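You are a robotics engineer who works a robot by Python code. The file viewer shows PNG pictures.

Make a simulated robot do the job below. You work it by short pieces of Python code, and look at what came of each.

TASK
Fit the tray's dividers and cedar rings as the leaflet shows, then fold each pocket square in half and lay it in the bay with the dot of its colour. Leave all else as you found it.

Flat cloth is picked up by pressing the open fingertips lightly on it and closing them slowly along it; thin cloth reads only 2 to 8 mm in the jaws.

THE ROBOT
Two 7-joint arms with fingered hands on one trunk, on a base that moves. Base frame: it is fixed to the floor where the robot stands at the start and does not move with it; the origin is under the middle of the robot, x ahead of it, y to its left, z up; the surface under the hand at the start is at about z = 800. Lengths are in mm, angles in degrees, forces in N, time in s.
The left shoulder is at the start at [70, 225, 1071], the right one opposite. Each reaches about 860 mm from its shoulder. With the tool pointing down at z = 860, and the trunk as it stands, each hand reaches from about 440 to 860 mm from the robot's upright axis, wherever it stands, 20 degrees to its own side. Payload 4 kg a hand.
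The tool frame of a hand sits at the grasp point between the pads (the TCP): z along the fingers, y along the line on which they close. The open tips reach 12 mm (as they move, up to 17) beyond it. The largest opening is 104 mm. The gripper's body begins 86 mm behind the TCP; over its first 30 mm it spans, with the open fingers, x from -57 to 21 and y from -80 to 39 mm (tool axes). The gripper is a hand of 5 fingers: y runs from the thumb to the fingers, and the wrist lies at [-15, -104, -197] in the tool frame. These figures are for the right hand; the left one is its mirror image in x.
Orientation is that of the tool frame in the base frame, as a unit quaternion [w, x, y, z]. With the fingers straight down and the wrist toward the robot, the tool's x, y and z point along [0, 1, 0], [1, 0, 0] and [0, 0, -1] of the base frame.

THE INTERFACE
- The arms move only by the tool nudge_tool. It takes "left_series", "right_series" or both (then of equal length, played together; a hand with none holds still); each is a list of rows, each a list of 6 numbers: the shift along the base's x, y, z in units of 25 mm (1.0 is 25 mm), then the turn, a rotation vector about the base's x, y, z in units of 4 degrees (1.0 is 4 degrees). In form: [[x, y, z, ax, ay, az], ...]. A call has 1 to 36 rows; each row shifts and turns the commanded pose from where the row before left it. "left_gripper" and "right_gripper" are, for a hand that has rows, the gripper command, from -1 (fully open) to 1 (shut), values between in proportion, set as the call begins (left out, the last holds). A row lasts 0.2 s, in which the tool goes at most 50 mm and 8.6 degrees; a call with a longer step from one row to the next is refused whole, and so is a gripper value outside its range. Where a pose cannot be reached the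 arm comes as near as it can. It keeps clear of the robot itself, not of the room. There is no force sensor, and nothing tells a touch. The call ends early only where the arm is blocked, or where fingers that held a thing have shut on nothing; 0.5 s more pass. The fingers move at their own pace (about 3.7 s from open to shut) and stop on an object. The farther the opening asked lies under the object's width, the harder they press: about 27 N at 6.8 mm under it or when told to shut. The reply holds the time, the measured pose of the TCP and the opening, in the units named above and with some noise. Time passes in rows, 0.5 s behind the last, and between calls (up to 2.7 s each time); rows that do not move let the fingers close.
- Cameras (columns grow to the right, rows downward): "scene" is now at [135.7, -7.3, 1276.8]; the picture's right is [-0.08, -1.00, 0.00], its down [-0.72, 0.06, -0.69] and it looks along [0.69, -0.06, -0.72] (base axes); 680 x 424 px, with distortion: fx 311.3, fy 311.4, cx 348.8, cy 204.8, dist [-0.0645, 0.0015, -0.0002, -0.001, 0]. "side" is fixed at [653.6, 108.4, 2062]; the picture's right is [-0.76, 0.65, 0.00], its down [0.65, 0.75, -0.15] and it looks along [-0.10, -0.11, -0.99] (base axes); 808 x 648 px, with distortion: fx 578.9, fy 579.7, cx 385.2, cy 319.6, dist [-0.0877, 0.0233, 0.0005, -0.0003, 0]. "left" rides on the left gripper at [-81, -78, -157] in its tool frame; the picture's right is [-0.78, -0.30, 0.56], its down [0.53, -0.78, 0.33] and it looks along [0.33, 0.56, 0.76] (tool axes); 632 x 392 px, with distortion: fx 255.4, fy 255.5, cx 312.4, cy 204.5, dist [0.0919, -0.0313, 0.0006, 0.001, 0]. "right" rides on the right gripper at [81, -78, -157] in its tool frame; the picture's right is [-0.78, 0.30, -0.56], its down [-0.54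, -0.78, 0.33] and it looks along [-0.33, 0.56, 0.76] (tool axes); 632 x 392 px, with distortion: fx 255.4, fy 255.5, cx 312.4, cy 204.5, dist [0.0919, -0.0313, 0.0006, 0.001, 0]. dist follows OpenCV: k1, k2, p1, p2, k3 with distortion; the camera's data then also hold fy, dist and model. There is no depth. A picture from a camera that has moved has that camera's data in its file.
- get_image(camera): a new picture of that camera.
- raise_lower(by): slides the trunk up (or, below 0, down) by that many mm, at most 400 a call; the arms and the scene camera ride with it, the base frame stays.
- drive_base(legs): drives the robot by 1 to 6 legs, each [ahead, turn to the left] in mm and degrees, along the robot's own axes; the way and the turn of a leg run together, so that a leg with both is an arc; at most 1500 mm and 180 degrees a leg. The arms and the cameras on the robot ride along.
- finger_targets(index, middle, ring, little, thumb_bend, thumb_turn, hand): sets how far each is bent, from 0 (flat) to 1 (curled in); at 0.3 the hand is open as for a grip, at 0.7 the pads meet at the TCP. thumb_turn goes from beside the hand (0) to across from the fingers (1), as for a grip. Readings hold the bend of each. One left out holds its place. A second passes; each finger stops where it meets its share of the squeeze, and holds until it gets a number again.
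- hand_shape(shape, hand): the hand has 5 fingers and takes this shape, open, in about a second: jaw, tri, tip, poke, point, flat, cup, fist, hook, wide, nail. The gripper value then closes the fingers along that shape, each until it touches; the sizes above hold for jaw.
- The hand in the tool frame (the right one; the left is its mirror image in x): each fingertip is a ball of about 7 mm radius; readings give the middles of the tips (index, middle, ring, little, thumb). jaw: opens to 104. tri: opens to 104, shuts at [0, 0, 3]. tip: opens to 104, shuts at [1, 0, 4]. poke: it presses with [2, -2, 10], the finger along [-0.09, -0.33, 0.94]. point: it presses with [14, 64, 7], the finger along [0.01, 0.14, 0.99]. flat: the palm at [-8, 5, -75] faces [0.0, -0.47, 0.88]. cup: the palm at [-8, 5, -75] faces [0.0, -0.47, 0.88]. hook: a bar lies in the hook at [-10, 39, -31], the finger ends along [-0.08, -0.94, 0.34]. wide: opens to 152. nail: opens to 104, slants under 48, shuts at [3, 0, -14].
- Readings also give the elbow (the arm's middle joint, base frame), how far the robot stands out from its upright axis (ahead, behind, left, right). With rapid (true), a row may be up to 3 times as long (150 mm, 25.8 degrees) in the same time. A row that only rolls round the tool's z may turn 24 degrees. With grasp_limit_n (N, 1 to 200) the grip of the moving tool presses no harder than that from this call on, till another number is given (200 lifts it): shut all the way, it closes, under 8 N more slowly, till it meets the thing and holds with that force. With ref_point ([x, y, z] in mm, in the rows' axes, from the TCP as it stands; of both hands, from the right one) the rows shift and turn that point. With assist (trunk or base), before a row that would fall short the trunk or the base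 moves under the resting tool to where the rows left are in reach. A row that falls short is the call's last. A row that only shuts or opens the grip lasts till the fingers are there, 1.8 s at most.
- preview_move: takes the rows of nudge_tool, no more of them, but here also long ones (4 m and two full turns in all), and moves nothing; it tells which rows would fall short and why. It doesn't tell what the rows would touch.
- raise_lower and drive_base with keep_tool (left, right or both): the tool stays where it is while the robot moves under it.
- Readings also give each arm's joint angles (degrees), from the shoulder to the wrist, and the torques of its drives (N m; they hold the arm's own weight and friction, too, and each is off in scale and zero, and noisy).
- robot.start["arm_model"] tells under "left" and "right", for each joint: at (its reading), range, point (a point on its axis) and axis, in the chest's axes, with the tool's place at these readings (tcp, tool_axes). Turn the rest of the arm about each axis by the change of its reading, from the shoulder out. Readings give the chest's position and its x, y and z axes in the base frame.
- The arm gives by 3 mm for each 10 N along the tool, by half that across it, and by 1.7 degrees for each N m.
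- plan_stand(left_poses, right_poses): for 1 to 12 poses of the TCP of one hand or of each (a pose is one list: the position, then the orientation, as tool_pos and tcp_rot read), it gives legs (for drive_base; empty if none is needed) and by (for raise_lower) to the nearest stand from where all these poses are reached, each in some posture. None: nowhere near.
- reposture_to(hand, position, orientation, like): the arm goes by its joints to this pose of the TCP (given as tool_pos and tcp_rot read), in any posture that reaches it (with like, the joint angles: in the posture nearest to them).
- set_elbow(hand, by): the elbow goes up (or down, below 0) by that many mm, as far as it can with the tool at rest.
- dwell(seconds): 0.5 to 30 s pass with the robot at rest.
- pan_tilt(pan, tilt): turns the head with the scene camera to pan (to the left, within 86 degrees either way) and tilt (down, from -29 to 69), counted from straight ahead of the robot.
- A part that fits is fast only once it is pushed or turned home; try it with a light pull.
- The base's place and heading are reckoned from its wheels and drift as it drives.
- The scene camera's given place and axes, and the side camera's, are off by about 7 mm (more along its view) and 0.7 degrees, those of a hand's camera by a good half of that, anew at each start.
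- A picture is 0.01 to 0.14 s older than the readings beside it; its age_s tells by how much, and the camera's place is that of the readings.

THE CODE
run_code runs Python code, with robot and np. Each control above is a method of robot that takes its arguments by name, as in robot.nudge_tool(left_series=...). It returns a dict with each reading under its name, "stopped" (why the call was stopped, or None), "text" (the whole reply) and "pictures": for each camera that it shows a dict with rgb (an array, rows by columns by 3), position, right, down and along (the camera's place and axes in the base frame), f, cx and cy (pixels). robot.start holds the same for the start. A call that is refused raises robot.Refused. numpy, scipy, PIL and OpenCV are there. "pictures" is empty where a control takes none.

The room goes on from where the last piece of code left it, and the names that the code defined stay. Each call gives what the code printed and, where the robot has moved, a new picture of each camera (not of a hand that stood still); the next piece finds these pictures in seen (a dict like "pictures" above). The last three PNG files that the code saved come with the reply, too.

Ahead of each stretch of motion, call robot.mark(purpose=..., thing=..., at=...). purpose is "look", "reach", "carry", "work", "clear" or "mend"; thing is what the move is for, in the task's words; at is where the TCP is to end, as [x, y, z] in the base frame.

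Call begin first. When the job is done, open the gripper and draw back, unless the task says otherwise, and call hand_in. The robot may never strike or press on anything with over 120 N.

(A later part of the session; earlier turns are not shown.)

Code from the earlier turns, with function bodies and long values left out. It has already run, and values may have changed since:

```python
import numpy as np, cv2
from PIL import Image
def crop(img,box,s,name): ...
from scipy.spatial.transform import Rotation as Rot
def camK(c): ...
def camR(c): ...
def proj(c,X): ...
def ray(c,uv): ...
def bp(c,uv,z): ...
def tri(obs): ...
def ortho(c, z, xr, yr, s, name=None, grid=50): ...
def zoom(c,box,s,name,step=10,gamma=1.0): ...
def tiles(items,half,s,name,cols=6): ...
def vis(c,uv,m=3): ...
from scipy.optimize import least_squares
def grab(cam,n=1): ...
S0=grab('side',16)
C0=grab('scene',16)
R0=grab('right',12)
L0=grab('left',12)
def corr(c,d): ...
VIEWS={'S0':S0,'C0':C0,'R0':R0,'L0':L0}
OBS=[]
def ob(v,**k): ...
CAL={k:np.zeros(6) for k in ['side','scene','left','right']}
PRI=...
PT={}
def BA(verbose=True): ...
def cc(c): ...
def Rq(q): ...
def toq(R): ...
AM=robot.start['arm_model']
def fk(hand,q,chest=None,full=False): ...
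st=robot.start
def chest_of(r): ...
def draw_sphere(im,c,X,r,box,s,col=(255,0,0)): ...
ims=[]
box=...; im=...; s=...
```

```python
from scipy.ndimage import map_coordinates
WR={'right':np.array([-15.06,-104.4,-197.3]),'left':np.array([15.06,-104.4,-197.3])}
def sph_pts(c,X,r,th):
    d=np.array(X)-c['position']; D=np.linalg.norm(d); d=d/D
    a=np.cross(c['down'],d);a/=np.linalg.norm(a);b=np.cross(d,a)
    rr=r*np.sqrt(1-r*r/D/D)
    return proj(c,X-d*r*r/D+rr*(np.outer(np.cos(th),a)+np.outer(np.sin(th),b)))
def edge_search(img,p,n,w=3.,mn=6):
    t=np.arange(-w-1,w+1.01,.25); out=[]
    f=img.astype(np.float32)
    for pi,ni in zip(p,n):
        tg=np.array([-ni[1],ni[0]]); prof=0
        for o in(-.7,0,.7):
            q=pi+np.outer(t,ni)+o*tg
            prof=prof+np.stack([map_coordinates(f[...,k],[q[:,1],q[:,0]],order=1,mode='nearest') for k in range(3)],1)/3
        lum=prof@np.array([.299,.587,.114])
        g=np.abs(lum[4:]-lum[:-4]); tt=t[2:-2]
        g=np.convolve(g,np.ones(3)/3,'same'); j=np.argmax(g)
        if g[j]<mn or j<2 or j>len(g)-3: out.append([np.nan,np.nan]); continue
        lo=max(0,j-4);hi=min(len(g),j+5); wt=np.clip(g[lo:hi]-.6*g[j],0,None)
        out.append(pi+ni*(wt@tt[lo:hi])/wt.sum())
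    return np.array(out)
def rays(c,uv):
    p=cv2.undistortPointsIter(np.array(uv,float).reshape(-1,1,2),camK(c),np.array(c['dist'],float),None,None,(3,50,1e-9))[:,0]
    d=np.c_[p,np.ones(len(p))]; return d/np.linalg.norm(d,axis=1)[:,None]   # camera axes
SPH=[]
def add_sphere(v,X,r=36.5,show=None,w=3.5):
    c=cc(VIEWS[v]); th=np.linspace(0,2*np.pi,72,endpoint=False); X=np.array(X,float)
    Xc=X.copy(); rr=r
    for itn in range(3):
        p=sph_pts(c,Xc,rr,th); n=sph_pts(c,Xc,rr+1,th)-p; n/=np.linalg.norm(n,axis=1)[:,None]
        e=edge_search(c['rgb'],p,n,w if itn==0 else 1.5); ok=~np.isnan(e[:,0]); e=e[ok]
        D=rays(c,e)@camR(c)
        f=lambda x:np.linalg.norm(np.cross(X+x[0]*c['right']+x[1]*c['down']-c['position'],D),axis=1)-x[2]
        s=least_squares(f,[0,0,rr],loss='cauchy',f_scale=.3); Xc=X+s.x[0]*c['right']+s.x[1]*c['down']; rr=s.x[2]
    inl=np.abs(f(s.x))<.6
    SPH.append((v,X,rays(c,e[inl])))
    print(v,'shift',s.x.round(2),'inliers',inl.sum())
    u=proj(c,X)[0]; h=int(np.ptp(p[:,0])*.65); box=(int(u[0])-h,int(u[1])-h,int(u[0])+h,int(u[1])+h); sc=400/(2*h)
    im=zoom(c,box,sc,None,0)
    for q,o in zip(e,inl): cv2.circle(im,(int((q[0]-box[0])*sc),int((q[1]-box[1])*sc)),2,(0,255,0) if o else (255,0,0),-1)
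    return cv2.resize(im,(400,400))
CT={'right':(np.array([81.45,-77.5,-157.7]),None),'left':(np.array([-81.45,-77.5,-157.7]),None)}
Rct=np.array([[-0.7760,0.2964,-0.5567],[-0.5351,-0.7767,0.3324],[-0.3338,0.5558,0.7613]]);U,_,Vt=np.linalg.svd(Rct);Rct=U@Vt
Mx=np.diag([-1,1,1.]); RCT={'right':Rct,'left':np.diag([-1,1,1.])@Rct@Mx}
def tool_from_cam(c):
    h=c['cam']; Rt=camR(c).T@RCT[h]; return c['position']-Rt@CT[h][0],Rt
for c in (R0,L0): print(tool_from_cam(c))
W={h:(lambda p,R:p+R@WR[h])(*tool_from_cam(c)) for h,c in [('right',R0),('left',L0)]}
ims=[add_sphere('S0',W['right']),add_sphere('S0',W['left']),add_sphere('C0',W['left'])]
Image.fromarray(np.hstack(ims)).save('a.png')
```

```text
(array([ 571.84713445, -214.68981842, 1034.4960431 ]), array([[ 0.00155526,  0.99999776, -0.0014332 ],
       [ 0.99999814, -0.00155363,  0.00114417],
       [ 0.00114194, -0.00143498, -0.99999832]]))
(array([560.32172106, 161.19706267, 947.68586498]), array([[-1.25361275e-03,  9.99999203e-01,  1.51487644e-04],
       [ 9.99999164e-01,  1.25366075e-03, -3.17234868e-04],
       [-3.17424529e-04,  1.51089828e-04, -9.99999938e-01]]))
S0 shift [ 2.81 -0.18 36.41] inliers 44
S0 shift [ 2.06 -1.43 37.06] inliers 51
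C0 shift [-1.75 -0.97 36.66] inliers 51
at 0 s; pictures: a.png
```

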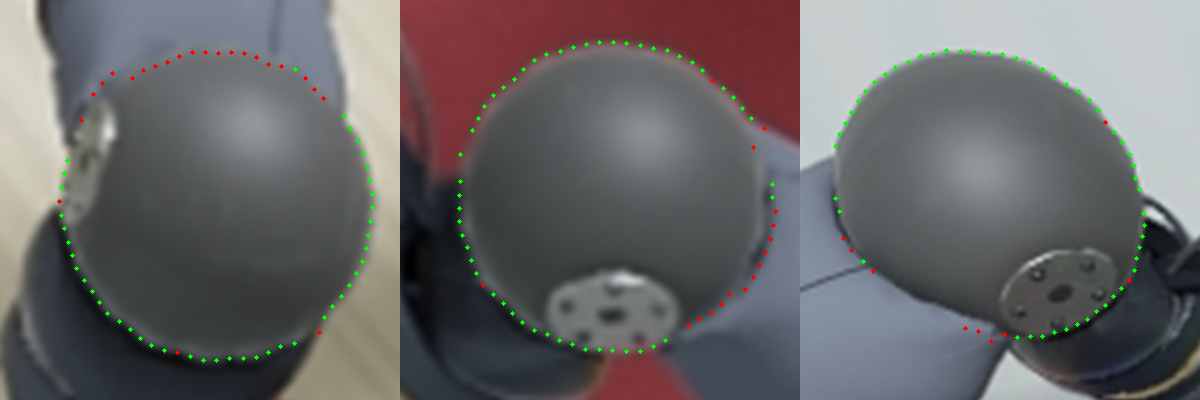

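```python
LINES=[]   # (view, fn(par)->(A,B), rays, sigma_px)
PAR={'zt':800.,'zr':816.,'rs':36.6}; PPRI={}
VSIG={}
VD={}
def BA(verbose=True,show=None):
    names=sorted(set(n for _,n,_ in OBS)); 
    names=[n for n in names if sum(o[1]==n for o in OBS)>1]
    for n in names:
        if n not in PT: PT[n]=tri([(cc(VIEWS[v]),uv) for v,m,uv in OBS if m==n])[0]
    cams=list(CAL); vs=list(VIEWS); pn=list(PAR)
    x0=np.concatenate([CAL[k] for k in cams]+[VD.get(v,np.zeros(6)) for v in vs]+[PT[n] for n in names]+[[PAR[k] for k in pn]])
    o1=24+6*len(vs); o2=o1+3*len(names)
    byv={v:[(n,uv) for vv,n,uv in OBS if vv==v and n in names] for v in vs}
    ry={v:rays(VIEWS[v],[uv for n,uv in byv[v]]) for v in vs if byv[v]}
    sg={v:np.array([.25 if (n[0]=='r' and n[1].isdigit()) or n.startswith('dot') else .5 for n,uv in byv[v]]) for v in vs}
    def res(x,ret=False):
        cal={k:x[6*i:6*i+6] for i,k in enumerate(cams)}
        cv={v:corr(VIEWS[v],cal[VIEWS[v]['cam']]+x[24+6*i:30+6*i]) for i,v in enumerate(vs)}
        Rv={v:camR(cv[v]) for v in vs}
        pt={n:x[o1+3*i:o1+3*i+3] for i,n in enumerate(names)}
        par=dict(zip(pn,x[o2:]))
        r=[cal[k]/PRI[k] for k in cams]
        for i,v in enumerate(vs): r.append(x[24+6*i:30+6*i]/VSIG.get(v,np.array([.4,.4,.4,.06,.06,.06])*(0.01 if VIEWS[v]['cam']=='side' else 1)))
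        e=[]
        for v in ry:
            Y=(np.array([pt[n] for n,_ in byv[v]])-cv[v]['position'])@Rv[v].T
            d=(Y[:,:2]/Y[:,2:]-ry[v][:,:2]/ry[v][:,2:])*cv[v]['f']; r.append((d/sg[v][:,None]).ravel())
            if ret: e+=[(v,n,dd) for (n,_),dd in zip(byv[v],d)]
        for v,X,D in SPH:
            d=np.linalg.norm(np.cross(X-cv[v]['position'],D@Rv[v]),axis=1)-par['rs']; r.append(d/(.5*np.sqrt(len(D)/2.)))
            if ret: e.append((v,'sph',np.array([d.mean(),d.std()])))
        for v,fn,D,sig,lab in LINES:
            A,B=fn(par); nn=np.cross(A-cv[v]['position'],B-A); nn=Rv[v]@nn; nn/=np.linalg.norm(nn[:2])
            d=(D/D[:,2:])@nn*cv[v]['f']; r.append(d/(sig*np.sqrt(len(D)/2.)))
            if ret: e.append((v,lab,np.array([d.mean(),d.std()])))
        for n in names:
            if n[:2] in('b_','r_','p_','y_'): r.append([(pt[n][2]-par['zt']-1)/.7])
            if n[0]=='r' and n[1].isdigit(): r.append([(pt[n][2]-par['zr'])/.1])
        r.append([(pt['t_fl_bot'][2]-par['zt'])/.3,(pt['leaf_bl'][2]-par['zt'])/1])
        r.append([(par[k]-m)/s_ for k,(m,s_) in PPRI.items()])
        for fn in CONS: r.append(fn(par,pt))
        if ret: return cal,pt,par,e
        return np.concatenate(r)
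    s=least_squares(res,x0,loss='soft_l1',max_nfev=30,x_scale='jac')
    cal,pt,par,e=res(s.x,True); CAL.update(cal); PT.update(pt); PAR.update(par)
    for i,v in enumerate(vs): VD[v]=s.x[24+6*i:30+6*i]
    sd=np.sqrt(np.diag(np.linalg.pinv(s.jac.T@s.jac)))
    if verbose:
        for i,k in enumerate(cams): print(k,CAL[k].round(2),sd[6*i:6*i+6].round(2))
        for i,n in enumerate(names):
            if show is None or any(n.startswith(q) for q in show): print(n,PT[n].round(1),sd[o1+3*i:o1+3*i+3].round(1))
        print({k:(round(PAR[k],2),round(sd[o2+i],2)) for i,k in enumerate(pn)}); print([(v,n,d.round(1)) for v,n,d in e if np.linalg.norm(d)>.8])
CONS=[]
np.set_printoptions(suppress=True,linewidth=160,legacy='1.25')
def dot_centre(c,X,r=34.5):
    # fit a circle on the plane z=X[2] to the colour edge, return pixel of its centre
    c2=cc(c); X=np.array(X,float); th=np.linspace(0,2*np.pi,60,endpoint=False); u=np.c_[np.cos(th),np.sin(th),0*th]
    for w in (4,1.5):
        p=proj(c2,X+r*u); n=proj(c2,X+(r+1)*u)-p; n/=np.linalg.norm(n,axis=1)[:,None]
        ins=(p[:,0]>3)&(p[:,1]>3)&(p[:,0]<c['rgb'].shape[1]-4)&(p[:,1]<c['rgb'].shape[0]-4)
        e=edge_search(c['rgb'],p[ins],n[ins],w,3); e=e[~np.isnan(e[:,0])]
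        Q=np.array([bp(c2,q,X[2]) for q in e])
        f=lambda x:np.hypot(Q[:,0]-x[0],Q[:,1]-x[1])-x[2]
        s=least_squares(f,[X[0],X[1],r],loss='cauchy',f_scale=.5); X[:2]=s.x[:2]; r=s.x[2]
    print('dot',X.round(1),round(r,1),(np.abs(f(s.x))<.8).sum())
    return proj(c2,X)[0]
DOT={'dot_r':[428,-310,808],'dot_y':[267,-310,808],'dot_b':[426,-598,808]}
for v in ['S0','C0']:
    for k,X in DOT.items(): OBS.append((v,k,dot_centre(VIEWS[v],X)))
BA()
```

```text
dot [ 430.4 -311.   808. ] 34.0 29
dot [ 267.5 -310.7  808. ] 34.6 32
dot [ 428.5 -598.8  808. ] 34.5 60
dot [ 433.4 -312.8  808. ] 34.9 60
dot [ 269.4 -312.4  808. ] 34.8 26
dot [ 431.2 -601.6  808. ] 34.9 57
side [-2.05  2.51 -6.36 -0.2   0.15  0.24] [3.06 3.18 1.96 0.2  0.18 0.09]
scene [ 0.8  -1.42  9.93  0.41 -0.37 -0.36] [1.1  1.12 1.26 0.13 0.13 0.13]
left [ 0.08 -3.25  4.7   0.06 -0.17 -0.01] [1.4  1.68 1.35 0.2  0.17 0.18]
right [-0.36  4.07 -2.16 -0.29 -0.05 -0.15] [1.56 1.7  1.33 0.17 0.19 0.15]
b_fl [735.3 323.7 802. ] [1.8 1.6 1.5]
b_fr [721.2  74.6 802. ] [1.7 1.1 1.5]
b_nl [484.5 340.1 802.2] [1.5 1.5 1.5]
b_nr [469.6  92.6 802. ] [1.3 1.  1.5]
dot_b [ 431.3 -600.8  808.3] [2.  2.4 2.3]
dot_r [ 433.1 -312.4  808.9] [1.7 1.5 1.9]
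dot_y [ 269.9 -312.2  808.5] [1.7 1.7 2.2]
ld_l_top [ 593.6 -174.9  856.6] [1.7 1.3 2.3]
leaf_bl [ 705.8 -283.4  801.3] [2.  1.6 1.7]
p_fr [734.9 384.5 802.3] [1.9 1.7 1.5]
p_nr [481.6 379.7 802.1] [1.5 1.6 1.5]
r1 [437.3  20.3 817.5] [1.3 1.  1.4]
r2 [573.6  19.3 817.5] [1.3 1.  1.4]
r3 [674.9 -86.5 817.5] [1.5 1.  1.4]
r4 [ 841.  -163.7  817.5] [2.  1.2 1.4]
r5 [835.  122.3 817.5] [1.8 1.2 1.4]
r6 [804.  232.2 817.5] [1.7 1.3 1.4]
r_fl [437.4 334.6 802. ] [1.5 1.5 1.5]
r_fr [440.   84.6 802. ] [1.5 1.1 1.5]
rack_nl [ 561.1 -201.8  807.6] [1.7 1.7 5.5]
s1_l_top [ 653.  -163.8  857.5] [1.7 1.2 2.1]
s2_r_top [ 647.7 -820.5  856.8] [2.5 3.5 2.9]
t_fl_bot [ 522.3 -162.5  801.1] [1.7 1.5 1.4]
t_fl_top [ 522.3 -162.8  856.6] [1.4 1.2 2. ]
t_nl_in [ 192.6 -170.5  855.8] [1.6 1.6 3. ]
y_fr [436.3 377.6 802.1] [1.4 1.5 1.5]
{'zt': (801.1, 1.35), 'zr': (817.49, 1.4), 'rs': (36.78, 0.22)}
[('S0', 'ld_l_top', array([-0.6, -0.6]))]
at 0 s; pictures: none, as the robot has not moved
```

```python
def cv_(v): return corr(VIEWS[v],CAL[VIEWS[v]['cam']]+VD.get(v,np.zeros(6)))
s_=cv_('S0');c_=cv_('C0')
for n,uv,z in [('t_fr_top',(166.6,56.8),856),('ld_r_top',(146.2,79),856),('s2_r_top',(122.6,91.2),856),('slotR a',(224.3,18.6),856),('slotR b',(229.3,14.8),856),('slotL a',(400.8,212.4),856),('slotL b',(405.8,207.3),856)]+[('pegb%d'%i,uv,808) for i,uv in enumerate([(196.2,68.8),(212.6,56.6),(228.6,44.6),(248.6,29.6),(264.3,17.7),(279.8,6.2)])]+[('pegt%d'%i,uv,838) for i,uv in enumerate([(193.3,62.5),(209.6,50),(225.8,37.7),(246.2,22.3),(262.2,10.3)])]:
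    print(n,bp(s_,uv,z).round(1))
for n,uv,z in [('slotL a',(449.6,286.7),856),('slotL b',(452.5,296.5),856),('notch1',(546.5,177),856),('notch2',(661,172.6),856),('s1 r',(543.4,159),856),('s2 l',(552,158.3),856)]:
    print(n,bp(c_,uv,z).round(1))
ortho(s_,856,(160,700),(-860,-130),2,'a.png',grid=20)
ortho(c_,856,(160,700),(-860,-130),2,'b.png',grid=20)
```

```text
t_fr_top [ 517.9 -821.4  856. ]
ld_r_top [ 587.8 -808.1  856. ]
s2_r_top [ 647.6 -821.1  856. ]
slotR a [ 355.3 -808.9  856. ]
slotR b [ 340.2 -809.   856. ]
slotL a [ 360.4 -174.9  856. ]
slotL b [ 344.5 -176.4  856. ]
pegb0 [ 478.1 -782.9  808. ]
pegb1 [ 428.5 -781.8  808. ]
pegb2 [ 379.6 -781.2  808. ]
pegb3 [ 317.8 -780.6  808. ]
pegb4 [ 268.6 -780.6  808. ]
pegb5 [ 220.1 -780.2  808. ]
pegt0 [ 477.5 -779.5  838. ]
pegt1 [ 428.6 -779.4  838. ]
pegt2 [ 379.8 -779.1  838. ]
pegt3 [ 317.9 -778.9  838. ]
pegt4 [ 269.  -778.7  838. ]
slotL a [ 361.8 -175.8  856. ]
slotL b [ 345.8 -175.4  856. ]
notch1 [ 591.4 -457.   856. ]
notch2 [ 589.2 -746.1  856. ]
s1 r [ 650.8 -482.4  856. ]
s2 l [ 652.1 -504.4  856. ]
at 0 s; pictures: a.png, b.png
```

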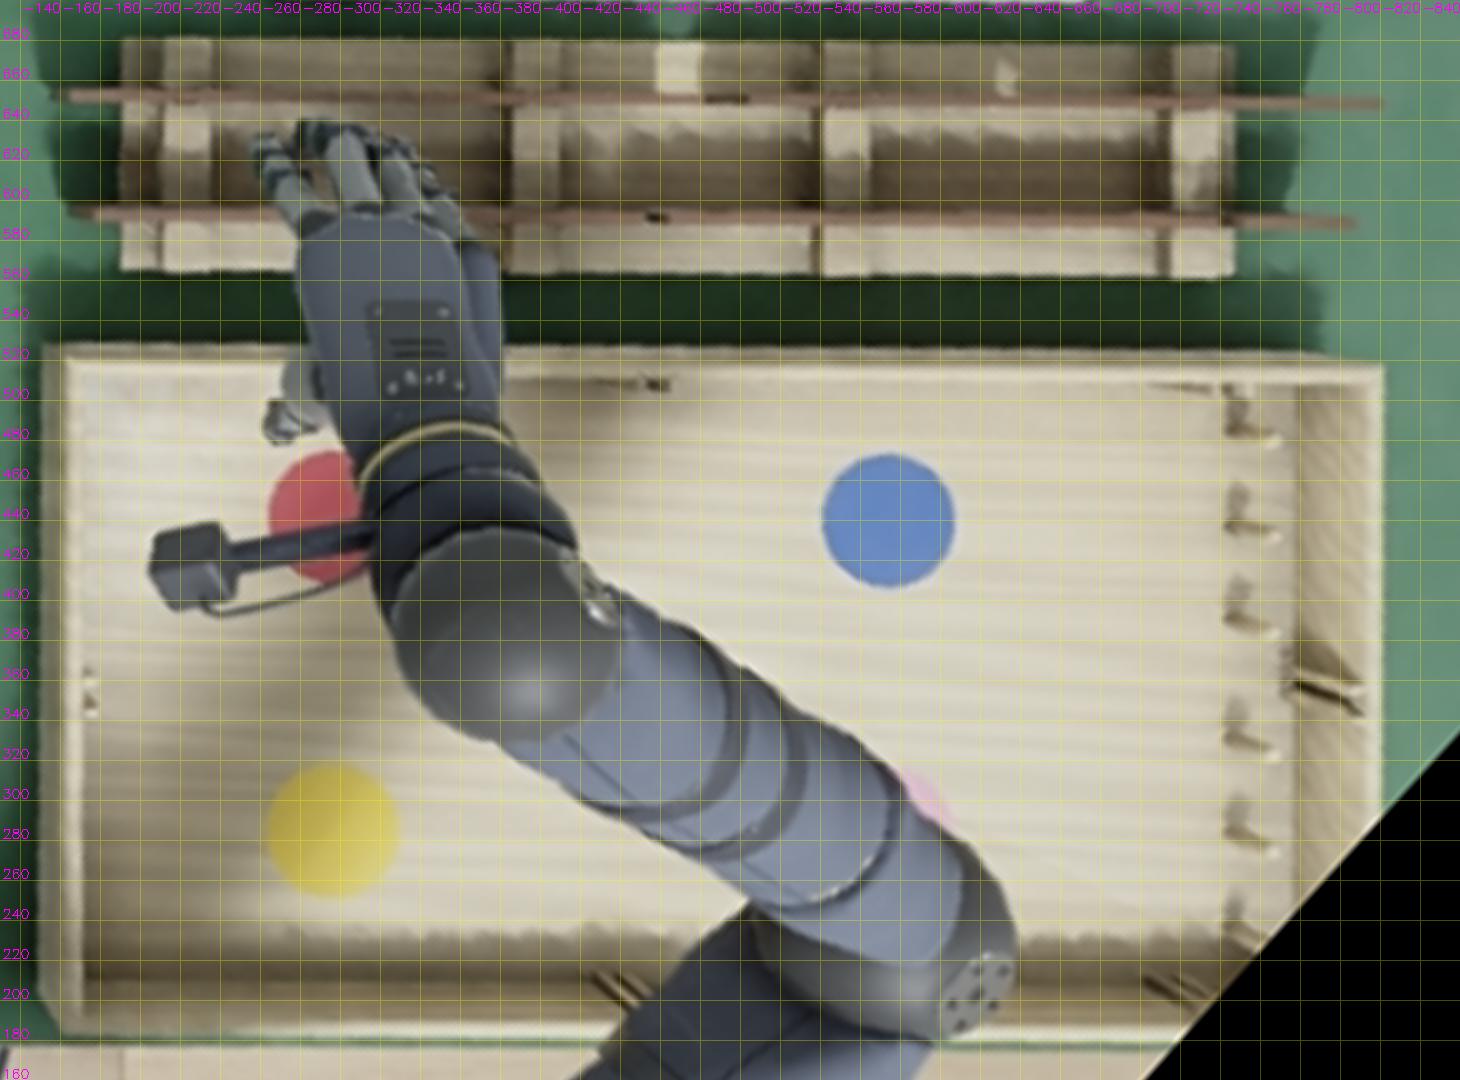

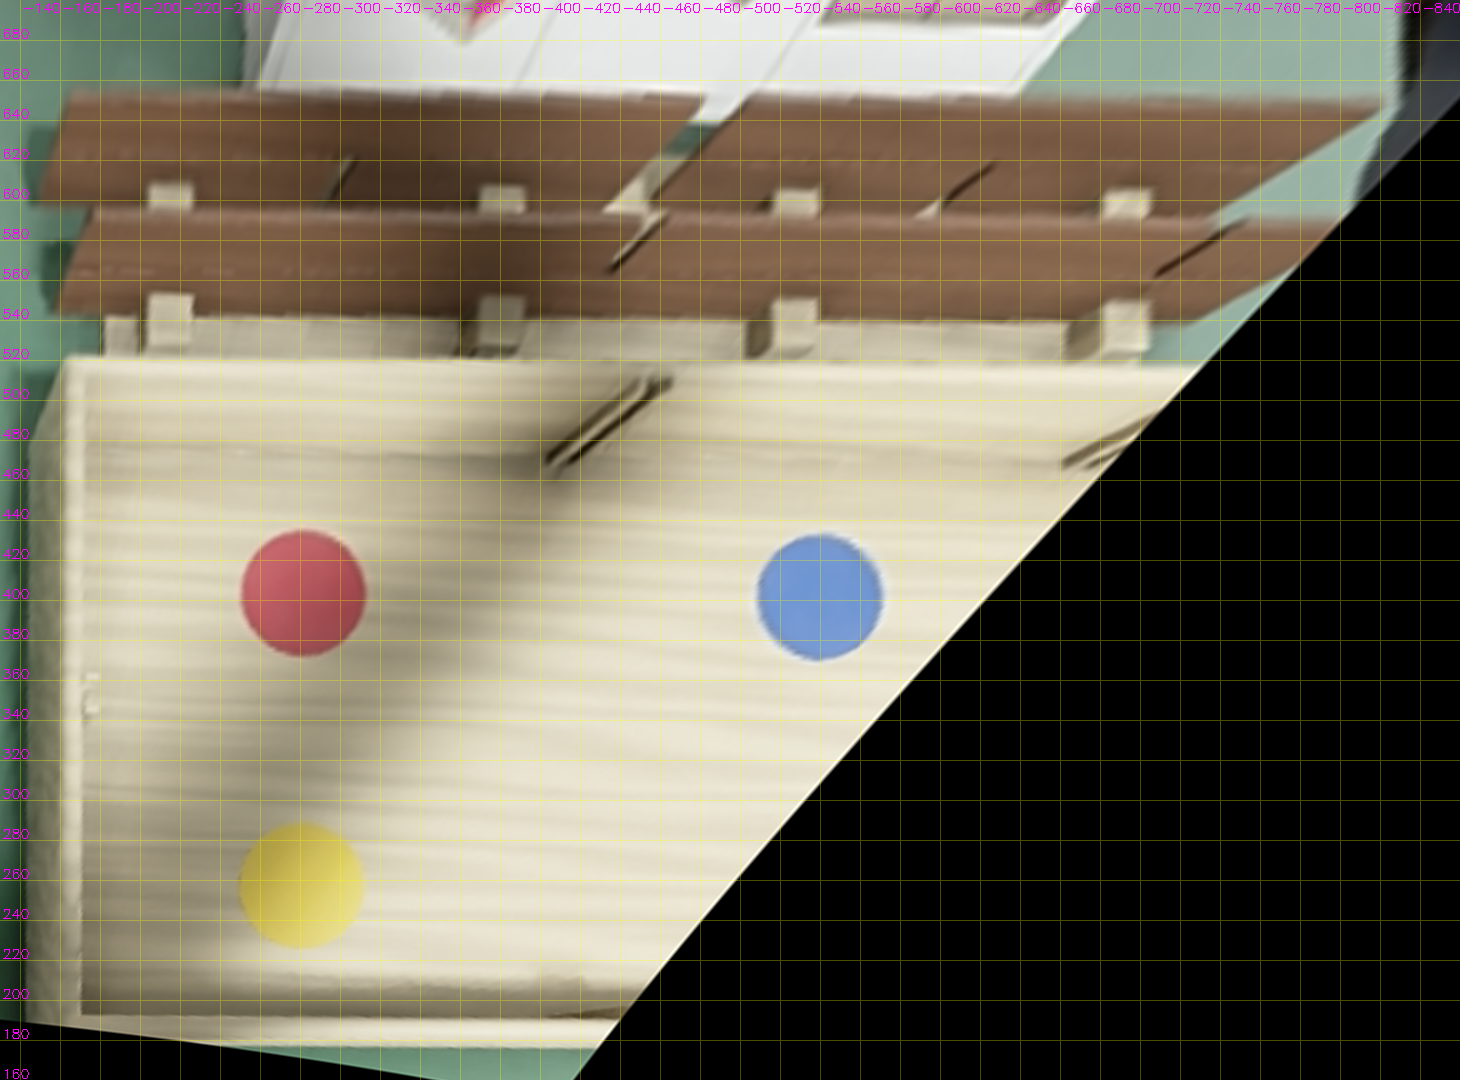

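```python
from scipy.spatial.transform import Slerp
R_DOWN=Rot.from_matrix(np.array([[0,1,0],[1,0,0],[0,0,-1.]]).T)
def ori(yaw=0,pitch=0,roll=0):
    # yaw about base z; pitch about tool x (+ = fingers point away from wrist side, toward tool +y); roll about tool y
    return Rot.from_euler('z',yaw,degrees=True)*R_DOWN*Rot.from_euler('x',-pitch,degrees=True)*Rot.from_euler('y',roll,degrees=True)
CMD={}
for h,c in (('right',R0),('left',L0)):
    p,R=tool_from_cam(c); CMD[h]=[p,Rot.from_matrix(R)]
LAST=robot.start
def path(p0,R0_,wps,v=36,w=7,blend=40,n=None,ease=2.0):
    # wps: list of (pos,Rot or None); returns list of (pos,Rot) per row
    Ps=[np.array(p0,float)];Rs=[R0_]
    for p,R in wps: Ps.append(np.array(p,float)); Rs.append(R if R is not None else Rs[-1])
    L=[max(np.linalg.norm(Ps[i+1]-Ps[i])/v,np.degrees((Rs[i+1]*Rs[i].inv()).magnitude())/w,1e-3) for i in range(len(Ps)-1)]
    T=np.r_[0,np.cumsum(L)]; sl=Slerp(T,Rot.concatenate(Rs))
    tt=np.linspace(0,T[-1],600); Pd=np.stack([np.interp(tt,T,np.array(Ps)[:,k]) for k in range(3)],1)
    for i in range(1,len(Ps)-1):
        b=min(blend/v,L[i-1]/2,L[i]/2)
        A=Ps[i]+(Ps[i-1]-Ps[i])*b/L[i-1];B=Ps[i]+(Ps[i+1]-Ps[i])*b/L[i]
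        m=(tt>T[i]-b)&(tt<T[i]+b); u=((tt[m]-T[i]+b)/(2*b))[:,None]; Pd[m]=(1-u)**2*A+2*u*(1-u)*Ps[i]+u*u*B
    if n is None: n=int(np.ceil(T[-1]+min(ease,T[-1])))
    k=np.arange(n)+.5; e=max(min(ease,n/2),1e-6); vel=np.minimum(1,np.minimum(k,n-k)/e); s=np.cumsum(vel)/vel.sum()*T[-1]; s=np.clip(s,0,T[-1])
    return [(np.array([np.interp(x,tt,Pd[:,j]) for j in range(3)]),sl(x)) for x in s]
def torows(p,R,seq):
    rows=[]
    for p1,R1 in seq:
        rows.append([float(a) for a in np.r_[(p1-p)/25,np.degrees((R1*R.inv()).as_rotvec())/4]]); p,R=p1,R1
    return rows
def g_of(mm,full=104.): return float(np.clip(1-2*mm/full,-1,1))
def report(r,hands=('left','right')):
    for h in hands:
        p=np.array(r[h+'_tool_pos']);R=Rq(r[h+'_tcp_rot'])
        print(h,'pos',p,'err',(p-CMD[h][0]).round(1),'roterr',np.degrees((R*CMD[h][1].inv()).as_rotvec()).round(1),'open',r[h+'_opening'],'q',r[h+'_joint angles'])
    print('t',r['clock'],'stopped',r['stopped'],'chest',r['chest position'])
def play(seqs,grip=None,preview=False,quiet=False,**kw):
    global LAST
    grip=grip or {}; n=max(len(s) for s in seqs.values())
    seqs={h:list(s)+[s[-1]]*(n-len(s)) for h,s in seqs.items()}
    if preview:
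        r=robot.preview_move(**{h+'_series':torows(*CMD[h],s if n<=36 else s[::-1][::int(np.ceil(n/36))][::-1]) for h,s in seqs.items()}); print(r['text']); return r
    for i in range(0,n,36):
        a={h+'_series':torows(*CMD[h],s[i:i+36]) for h,s in seqs.items()}
        if i==0: a.update({h+'_gripper':g for h,g in grip.items()})
        r=robot.nudge_tool(**a,**kw); LAST=r
        for h,s in seqs.items(): CMD[h]=list(s[i:i+36][-1])
        if r['stopped']: print('STOPPED',r['stopped']); print(r['text'][:600]); break
    if not quiet: report(r,list(seqs))
    return r
def move(h,wps,g=None,preview=False,hold=0,quiet=False,lim=None,**kw):
    s=path(*CMD[h],wps,**kw); s+= [s[-1]]*hold
    return play({h:s},None if g is None else {h:g},preview,quiet,**({} if lim is None else {'grasp_limit_n':lim}))
def gripto(h,g,rows=1,lim=None,quiet=False):
    return play({h:[tuple(CMD[h])]*rows},{h:g},quiet=quiet,**({} if lim is None else {'grasp_limit_n':lim}))
move('right',[((590.7,-489,930),ori(-.45)),((590.7,-489,838),None),((590.7,-489,905),None),((350,-489,905),None),((350,-489,838),None)],preview=True)
```

```text
every row is in reach
right fingertips at the last pose, as now bent (base frame): [[408.0, -484.0, 835.0], [408.0, -501.0, 834.0], [408.0, -518.0, 838.0], [406.0, -533.0, 857.0], [291.0, -489.0, 836.0]]
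at 0 s; pictures: scene, side
```

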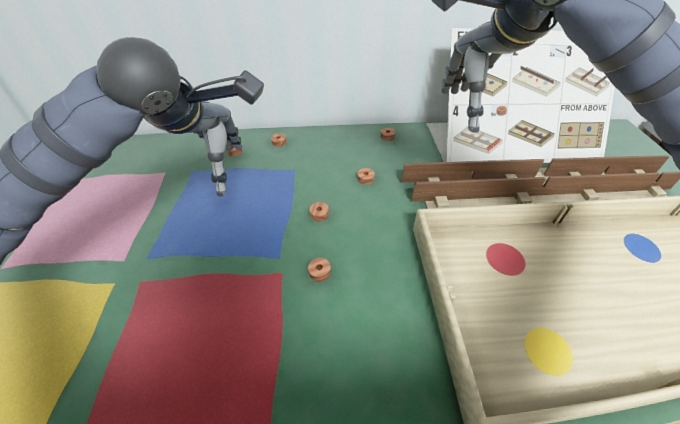

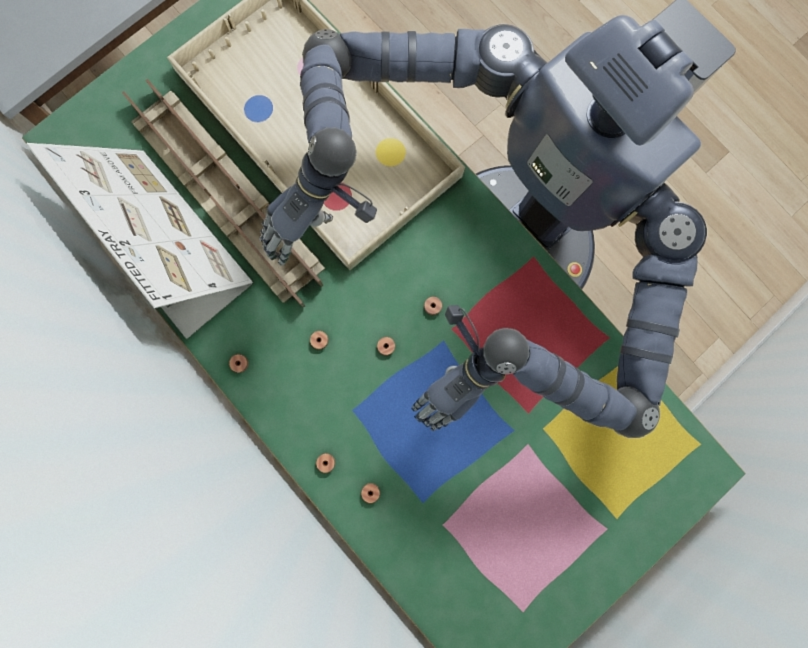

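```python
robot.mark(purpose='reach',thing='long divider',at=[590.7,-489,838])
r=robot.pan_tilt(pan=-38,tilt=48); print(r['head pan, tilt'])
VIEWS['C1']=grab('scene',12)
move('right',[((590.7,-470,950),ori(-.45)),((590.7,-489,890),None)],g=g_of(36))
VIEWS['C2']=grab('scene',12);VIEWS['S2']=grab('side',12);VIEWS['R2']=grab('right',10)
print(tool_from_cam(VIEWS['R2']),LAST['right_fingertips'])
Image.fromarray(cv2.resize(VIEWS['C1']['rgb'],None,fx=2,fy=2,interpolation=cv2.INTER_CUBIC)).save('a.png')
```

```text
[-38.0, 48.0]
right pos [ 590.3 -489.8  889.9] err [-0.4 -0.8 -0.1] roterr [0. 0. 0.] open 36.3 q [65.8, 72.1, -55.4, 84.5, -104.9, 64.2, -169.3]
t 4.1 stopped None chest [0.2, -0.2, 1070.7]
(array([ 590.41217862, -489.9800684 ,  889.53568816]), array([[ 0.0064213 ,  0.99997936,  0.00023331],
       [ 0.99997936, -0.00642125, -0.00021625],
       [-0.00021475,  0.0002347 , -0.99999995]])) [[6.2, 25.7, 3.7], [-10.6, 24.8, 4.0], [-27.3, 25.1, 0.1], [-43.2, 28.0, -12.4], [-0.3, -26.1, 3.7]]
at 4 s; pictures: scene, right, side, a.png
```

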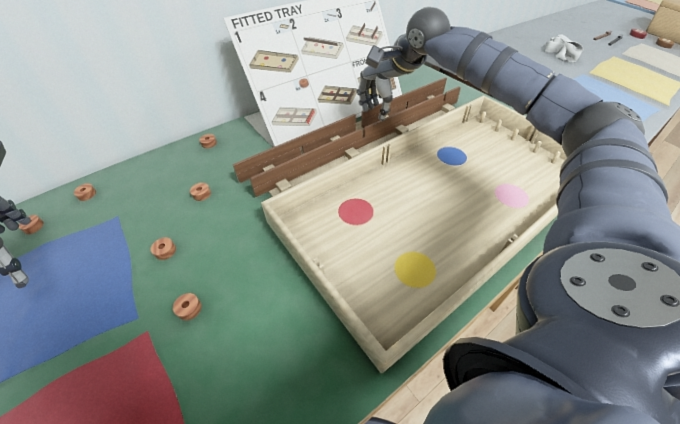

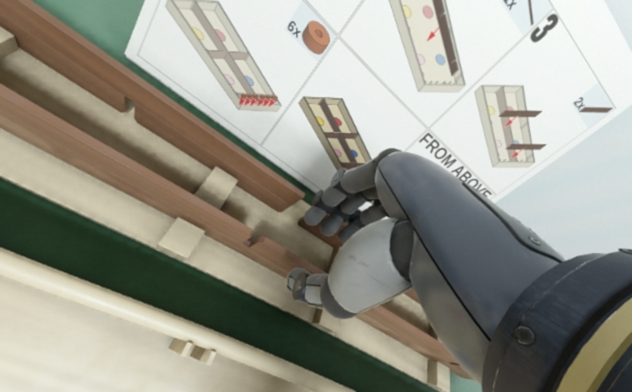

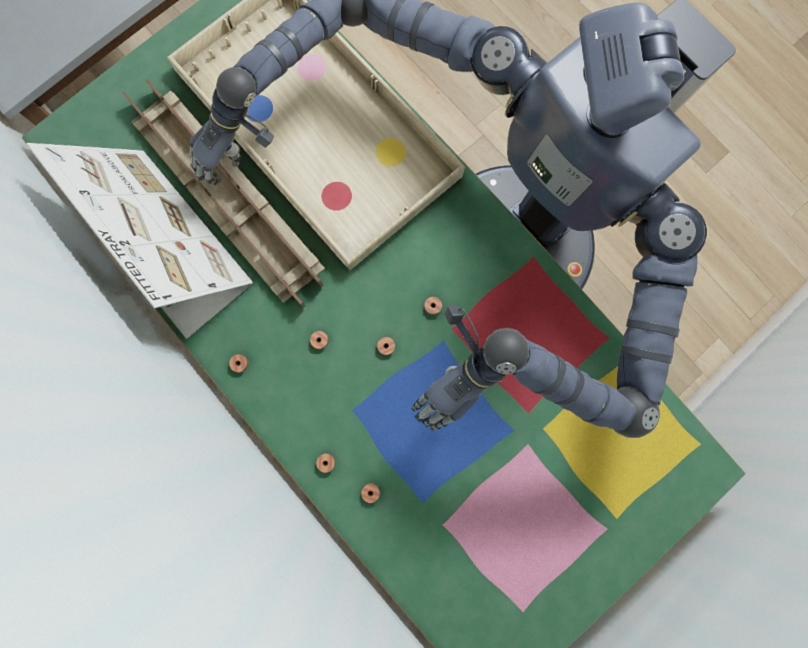

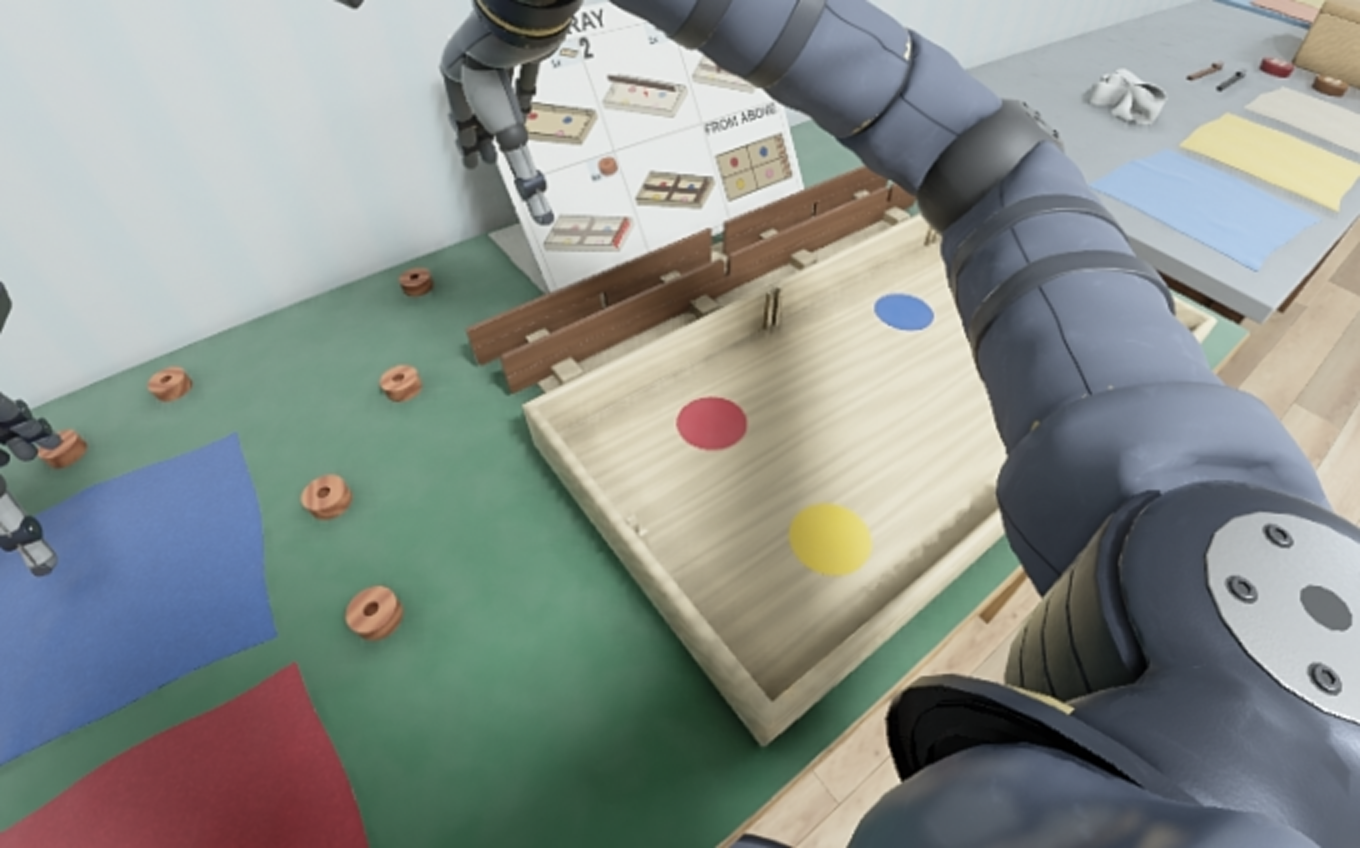

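```python
zoom(VIEWS['R2'],(130,160,350,392),5,'a.png')
zoom(VIEWS['C2'],(420,70,580,190),8,'b.png')
zoom(VIEWS['C2'],(220,130,420,290),6,'c.png')
```

```text
at 4 s; pictures: a.png, b.png, c.png
```

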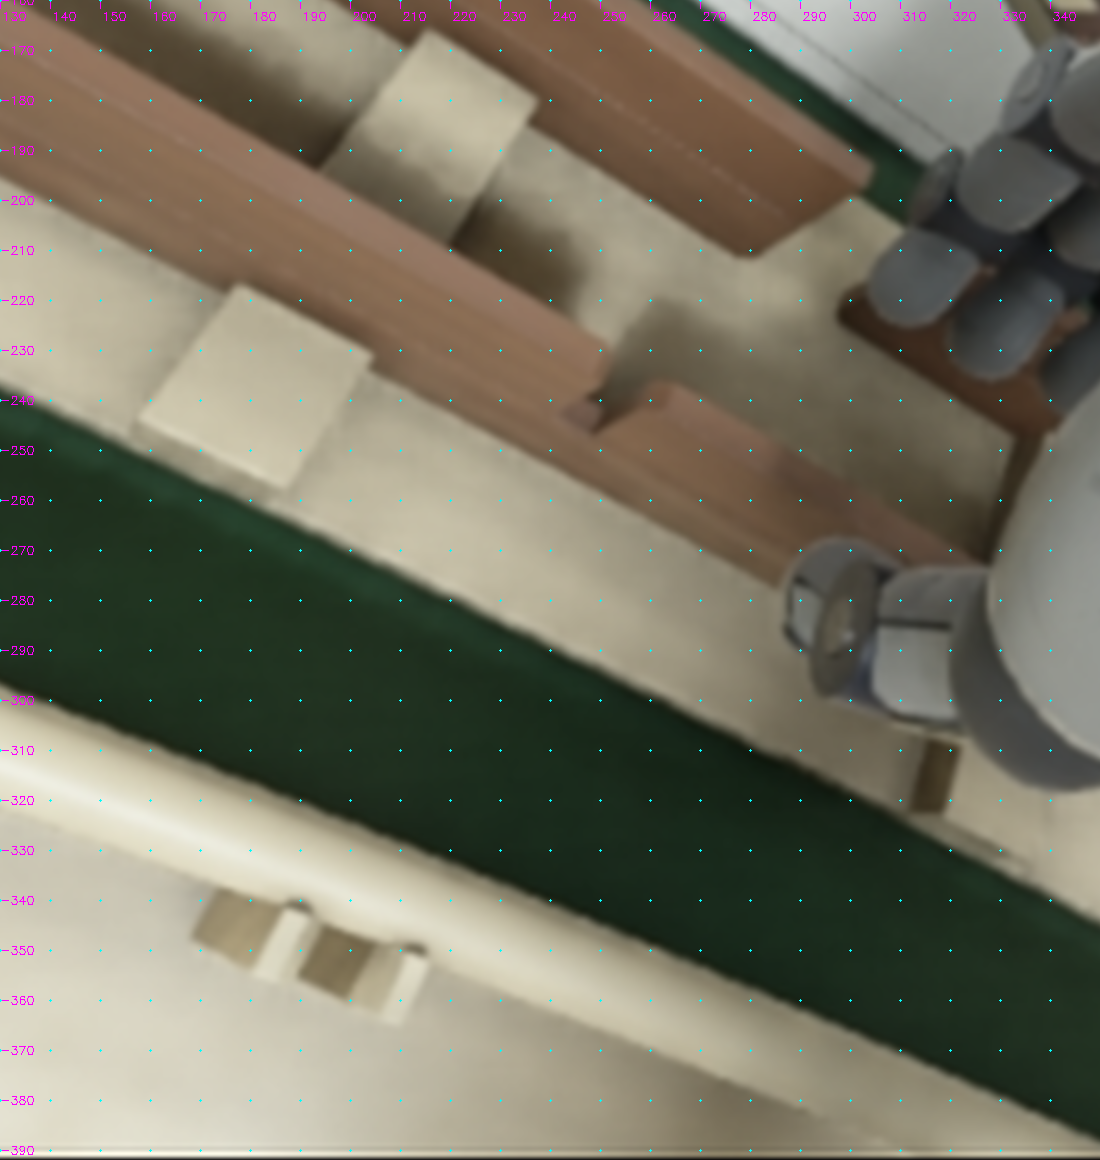

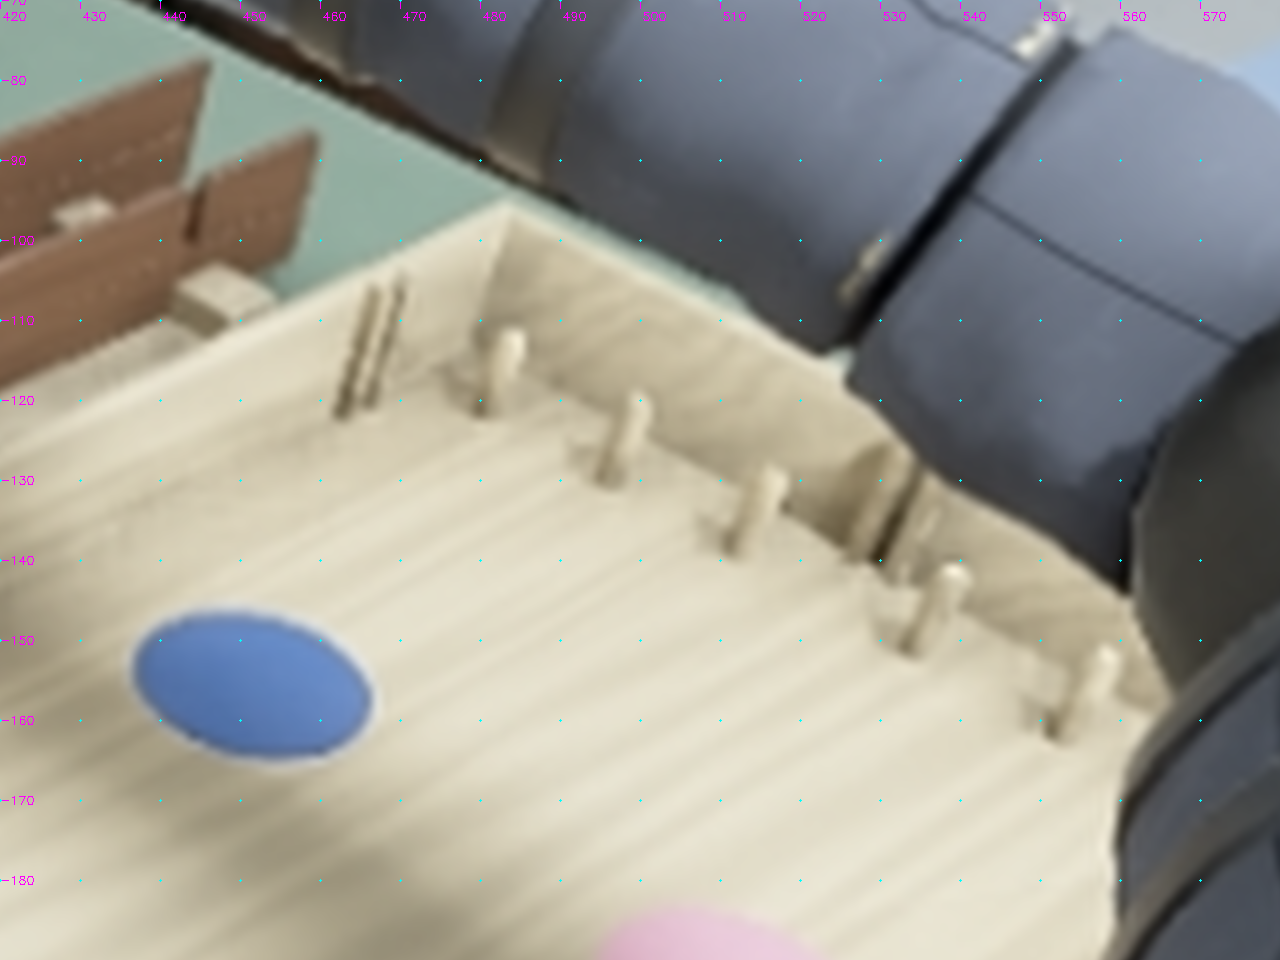

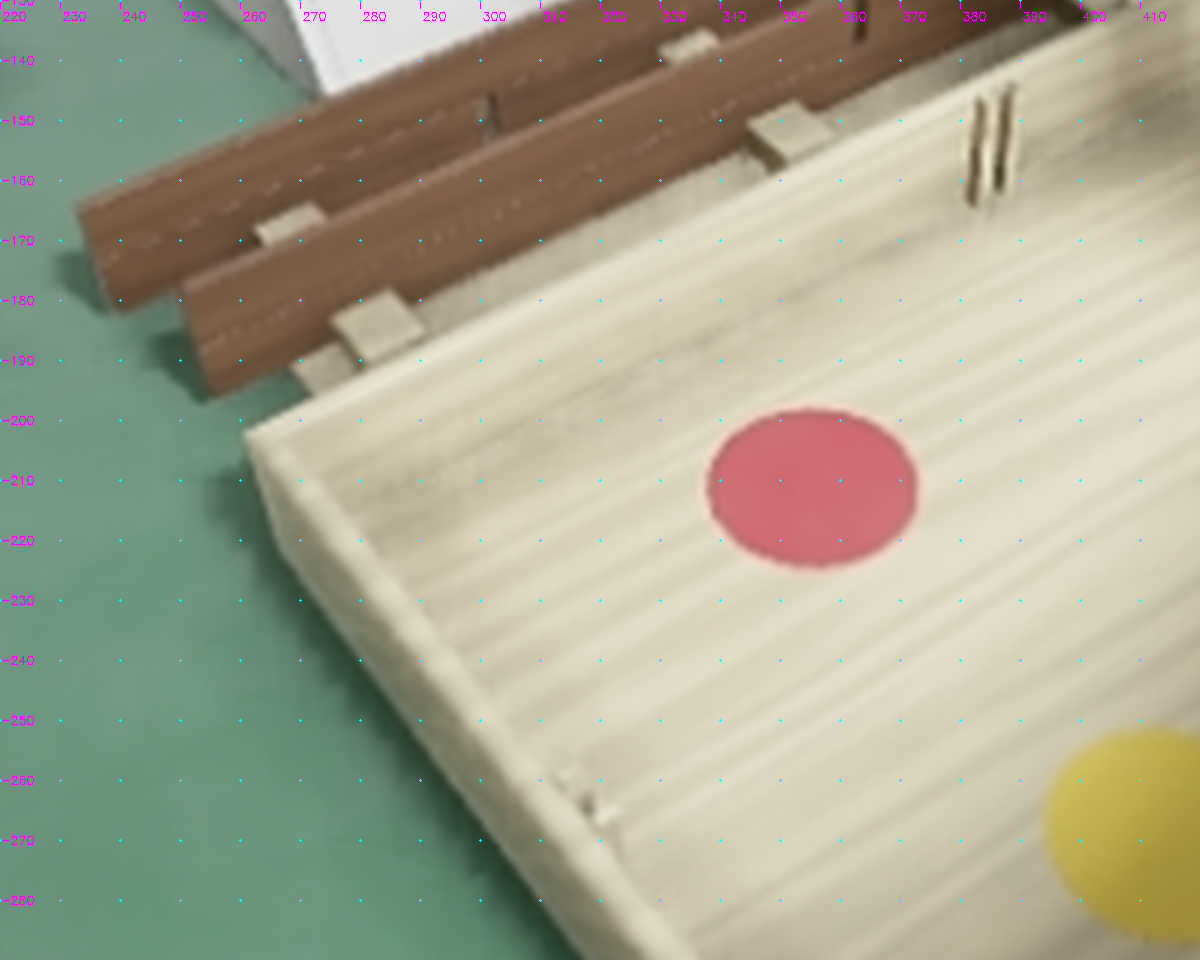

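```python
def wrist_now(c): p,R=tool_from_cam(c); return p+R@WR[c['cam']]
Wr=wrist_now(VIEWS['R2'])
ims=[add_sphere('S2',Wr),add_sphere('C2',Wr,w=2.5)]
DOT['dot_p']=[268,-601,808]
for v,ks in [('C1',['dot_r','dot_y','dot_b']),('C2',list(DOT)),('S2',['dot_r','dot_y','dot_p'])]:
    for k in ks: OBS.append((v,k,dot_centre(VIEWS[v],PT.get(k,DOT[k]))))
def hole_centre(c,X,r=5.6,verbose=True):
    c2=cc(c); X=np.array(X,float); th=np.linspace(0,2*np.pi,24,endpoint=False); u=np.c_[np.cos(th),np.sin(th),0*th]
    for w in (2,1.0):
        p=proj(c2,X+r*u); n=proj(c2,X+(r+1)*u)-p; n/=np.linalg.norm(n,axis=1)[:,None]
        e=edge_search(c['rgb'],p,n,w,3); e=e[~np.isnan(e[:,0])]
        Q=np.array([bp(c2,q,X[2]) for q in e])
        f=lambda x:np.hypot(Q[:,0]-x[0],Q[:,1]-x[1])-x[2]
        s=least_squares(f,[X[0],X[1],r],loss='cauchy',f_scale=.5); X[:2]=s.x[:2]; r=s.x[2]
    if verbose: print('hole',X.round(1),round(r,1),(np.abs(f(s.x))<.8).sum())
    return proj(c2,X)[0]
for v in ['C1','C2']:
    for k in ['r1','r2','r3','r4','r5']: OBS.append((v,k,hole_centre(VIEWS[v],PT[k])))
ob('C2',t_fr_top=(483.5,94.8),t_fl_top=(260.5,202.3),ld_l_top=(250.4,177.3),ld_r_top=(459.5,86.3),s2_r_top=(446,77.3),s1_l_top=(232.5,164),
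   pt0=(484,112),pt1=(499.7,119.8),pt2=(516.5,129.2),pt3=(539.2,141.2),pt4=(558.4,151.5),blkA=(357,149.5-0.5))
OBS.pop()
ob('S0',pt0=(193.3,62.2),pt1=(209.5,49.7),pt2=(225.7,37.4),pt3=(246.1,22.0),pt4=(262.1,10.0))
BA(show=['t_','ld','s1','s2','pt','dot','r1','r4','r6'])
Image.fromarray(np.hstack(ims)).save('a.png')
```

```text
S2 shift [ 0.21  0.57 36.79] inliers 49
C2 shift [ 0.06 -0.54 36.39] inliers 43
dot [ 433.8 -312.8  808.9] 34.5 60
dot [ 270.9 -312.   808.5] 34.7 25
dot [ 432.4 -601.1  808.3] 34.5 60
dot [ 433.8 -312.8  808.9] 34.5 60
dot [ 270.9 -311.5  808.5] 34.8 29
dot [ 432.3 -601.   808.3] 34.6 60
dot [ 268.7 -599.4  808. ] 35.7 15
dot [ 433.1 -312.8  808.9] 34.5 60
dot [ 270.1 -311.7  808.5] 35.0 27
dot [ 262.8 -596.9  808. ] 41.1 17
hole [437.6  19.9 817.5] 5.7 24
hole [573.8  18.7 817.5] 5.8 24
hole [676.  -87.  817.5] 5.8 22
hole [ 842.  -164.4  817.5] 5.2 24
hole [835.8 121.7 817.5] 5.3 24
hole [437.6  19.8 817.5] 5.7 24
hole [573.7  18.7 817.5] 5.8 24
hole [675.9 -87.2 817.5] 5.7 22
hole [ 842.2 -164.6  817.5] 5.5 23
hole [835.7 121.7 817.5] 5.3 22
side [-1.49  1.09 -7.36 -0.28  0.11  0.26] [1.98 1.76 1.29 0.1  0.11 0.06]
scene [ 1.02 -1.69  9.47  0.35 -0.37 -0.4 ] [0.75 0.79 0.63 0.08 0.07 0.07]
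left [ 0.21 -3.17  5.27  0.06 -0.18 -0.03] [1.24 1.5  1.06 0.2  0.16 0.16]
right [-0.14  3.98 -1.77 -0.3  -0.05 -0.17] [1.32 1.34 1.17 0.15 0.18 0.13]
dot_b [ 431.6 -600.9  808.2] [0.8 1.3 1.3]
dot_p [ 265.9 -592.4  814.5] [0.8 1.5 1.6]
dot_r [ 433.4 -312.8  808.3] [0.8 0.7 1.1]
dot_y [ 270.1 -312.1  808.1] [0.7 0.8 1.3]
ld_l_top [ 593.8 -175.4  856.4] [1.3 0.8 1.9]
ld_r_top [ 588.1 -808.6  855.9] [1.3 2.4 2.2]
pt0 [ 477.6 -779.8  838.3] [1.2 2.3 2.2]
pt1 [ 429.2 -778.5  840.1] [1.2 2.3 2.2]
pt2 [ 380.1 -779.4  838.4] [1.1 2.4 2.2]
pt3 [ 318.3 -778.7  839.2] [1.1 2.4 2.2]
pt4 [ 269.4 -778.3  839.7] [1.1 2.5 2.3]
r1 [437.5  20.4 816.5] [0.8 0.5 0.9]
r4 [ 841.9 -164.   816.5] [1.2 0.6 0.9]
r6 [804.8 232.6 816.5] [1.2 0.8 0.9]
s1_l_top [ 653.4 -164.2  856.9] [1.2 0.7 1.5]
s2_r_top [ 648.2 -821.3  856. ] [1.4 2.2 1.7]
t_fl_bot [ 522.8 -162.7  800.2] [1.2 1.  1.1]
t_fl_top [ 522.7 -163.   855.6] [0.9 0.7 1.4]
t_fr_top [ 517.6 -822.   856.4] [1.4 2.5 2.2]
t_nl_in [ 192.6 -170.7  855.3] [0.8 1.1 2.6]
{'zt': (800.2, 1.03), 'zr': (816.52, 0.91), 'rs': (36.71, 0.17)}
[('S0', 'ld_l_top', array([-0.7, -0.8]))]
at 4 s; pictures: a.png
```

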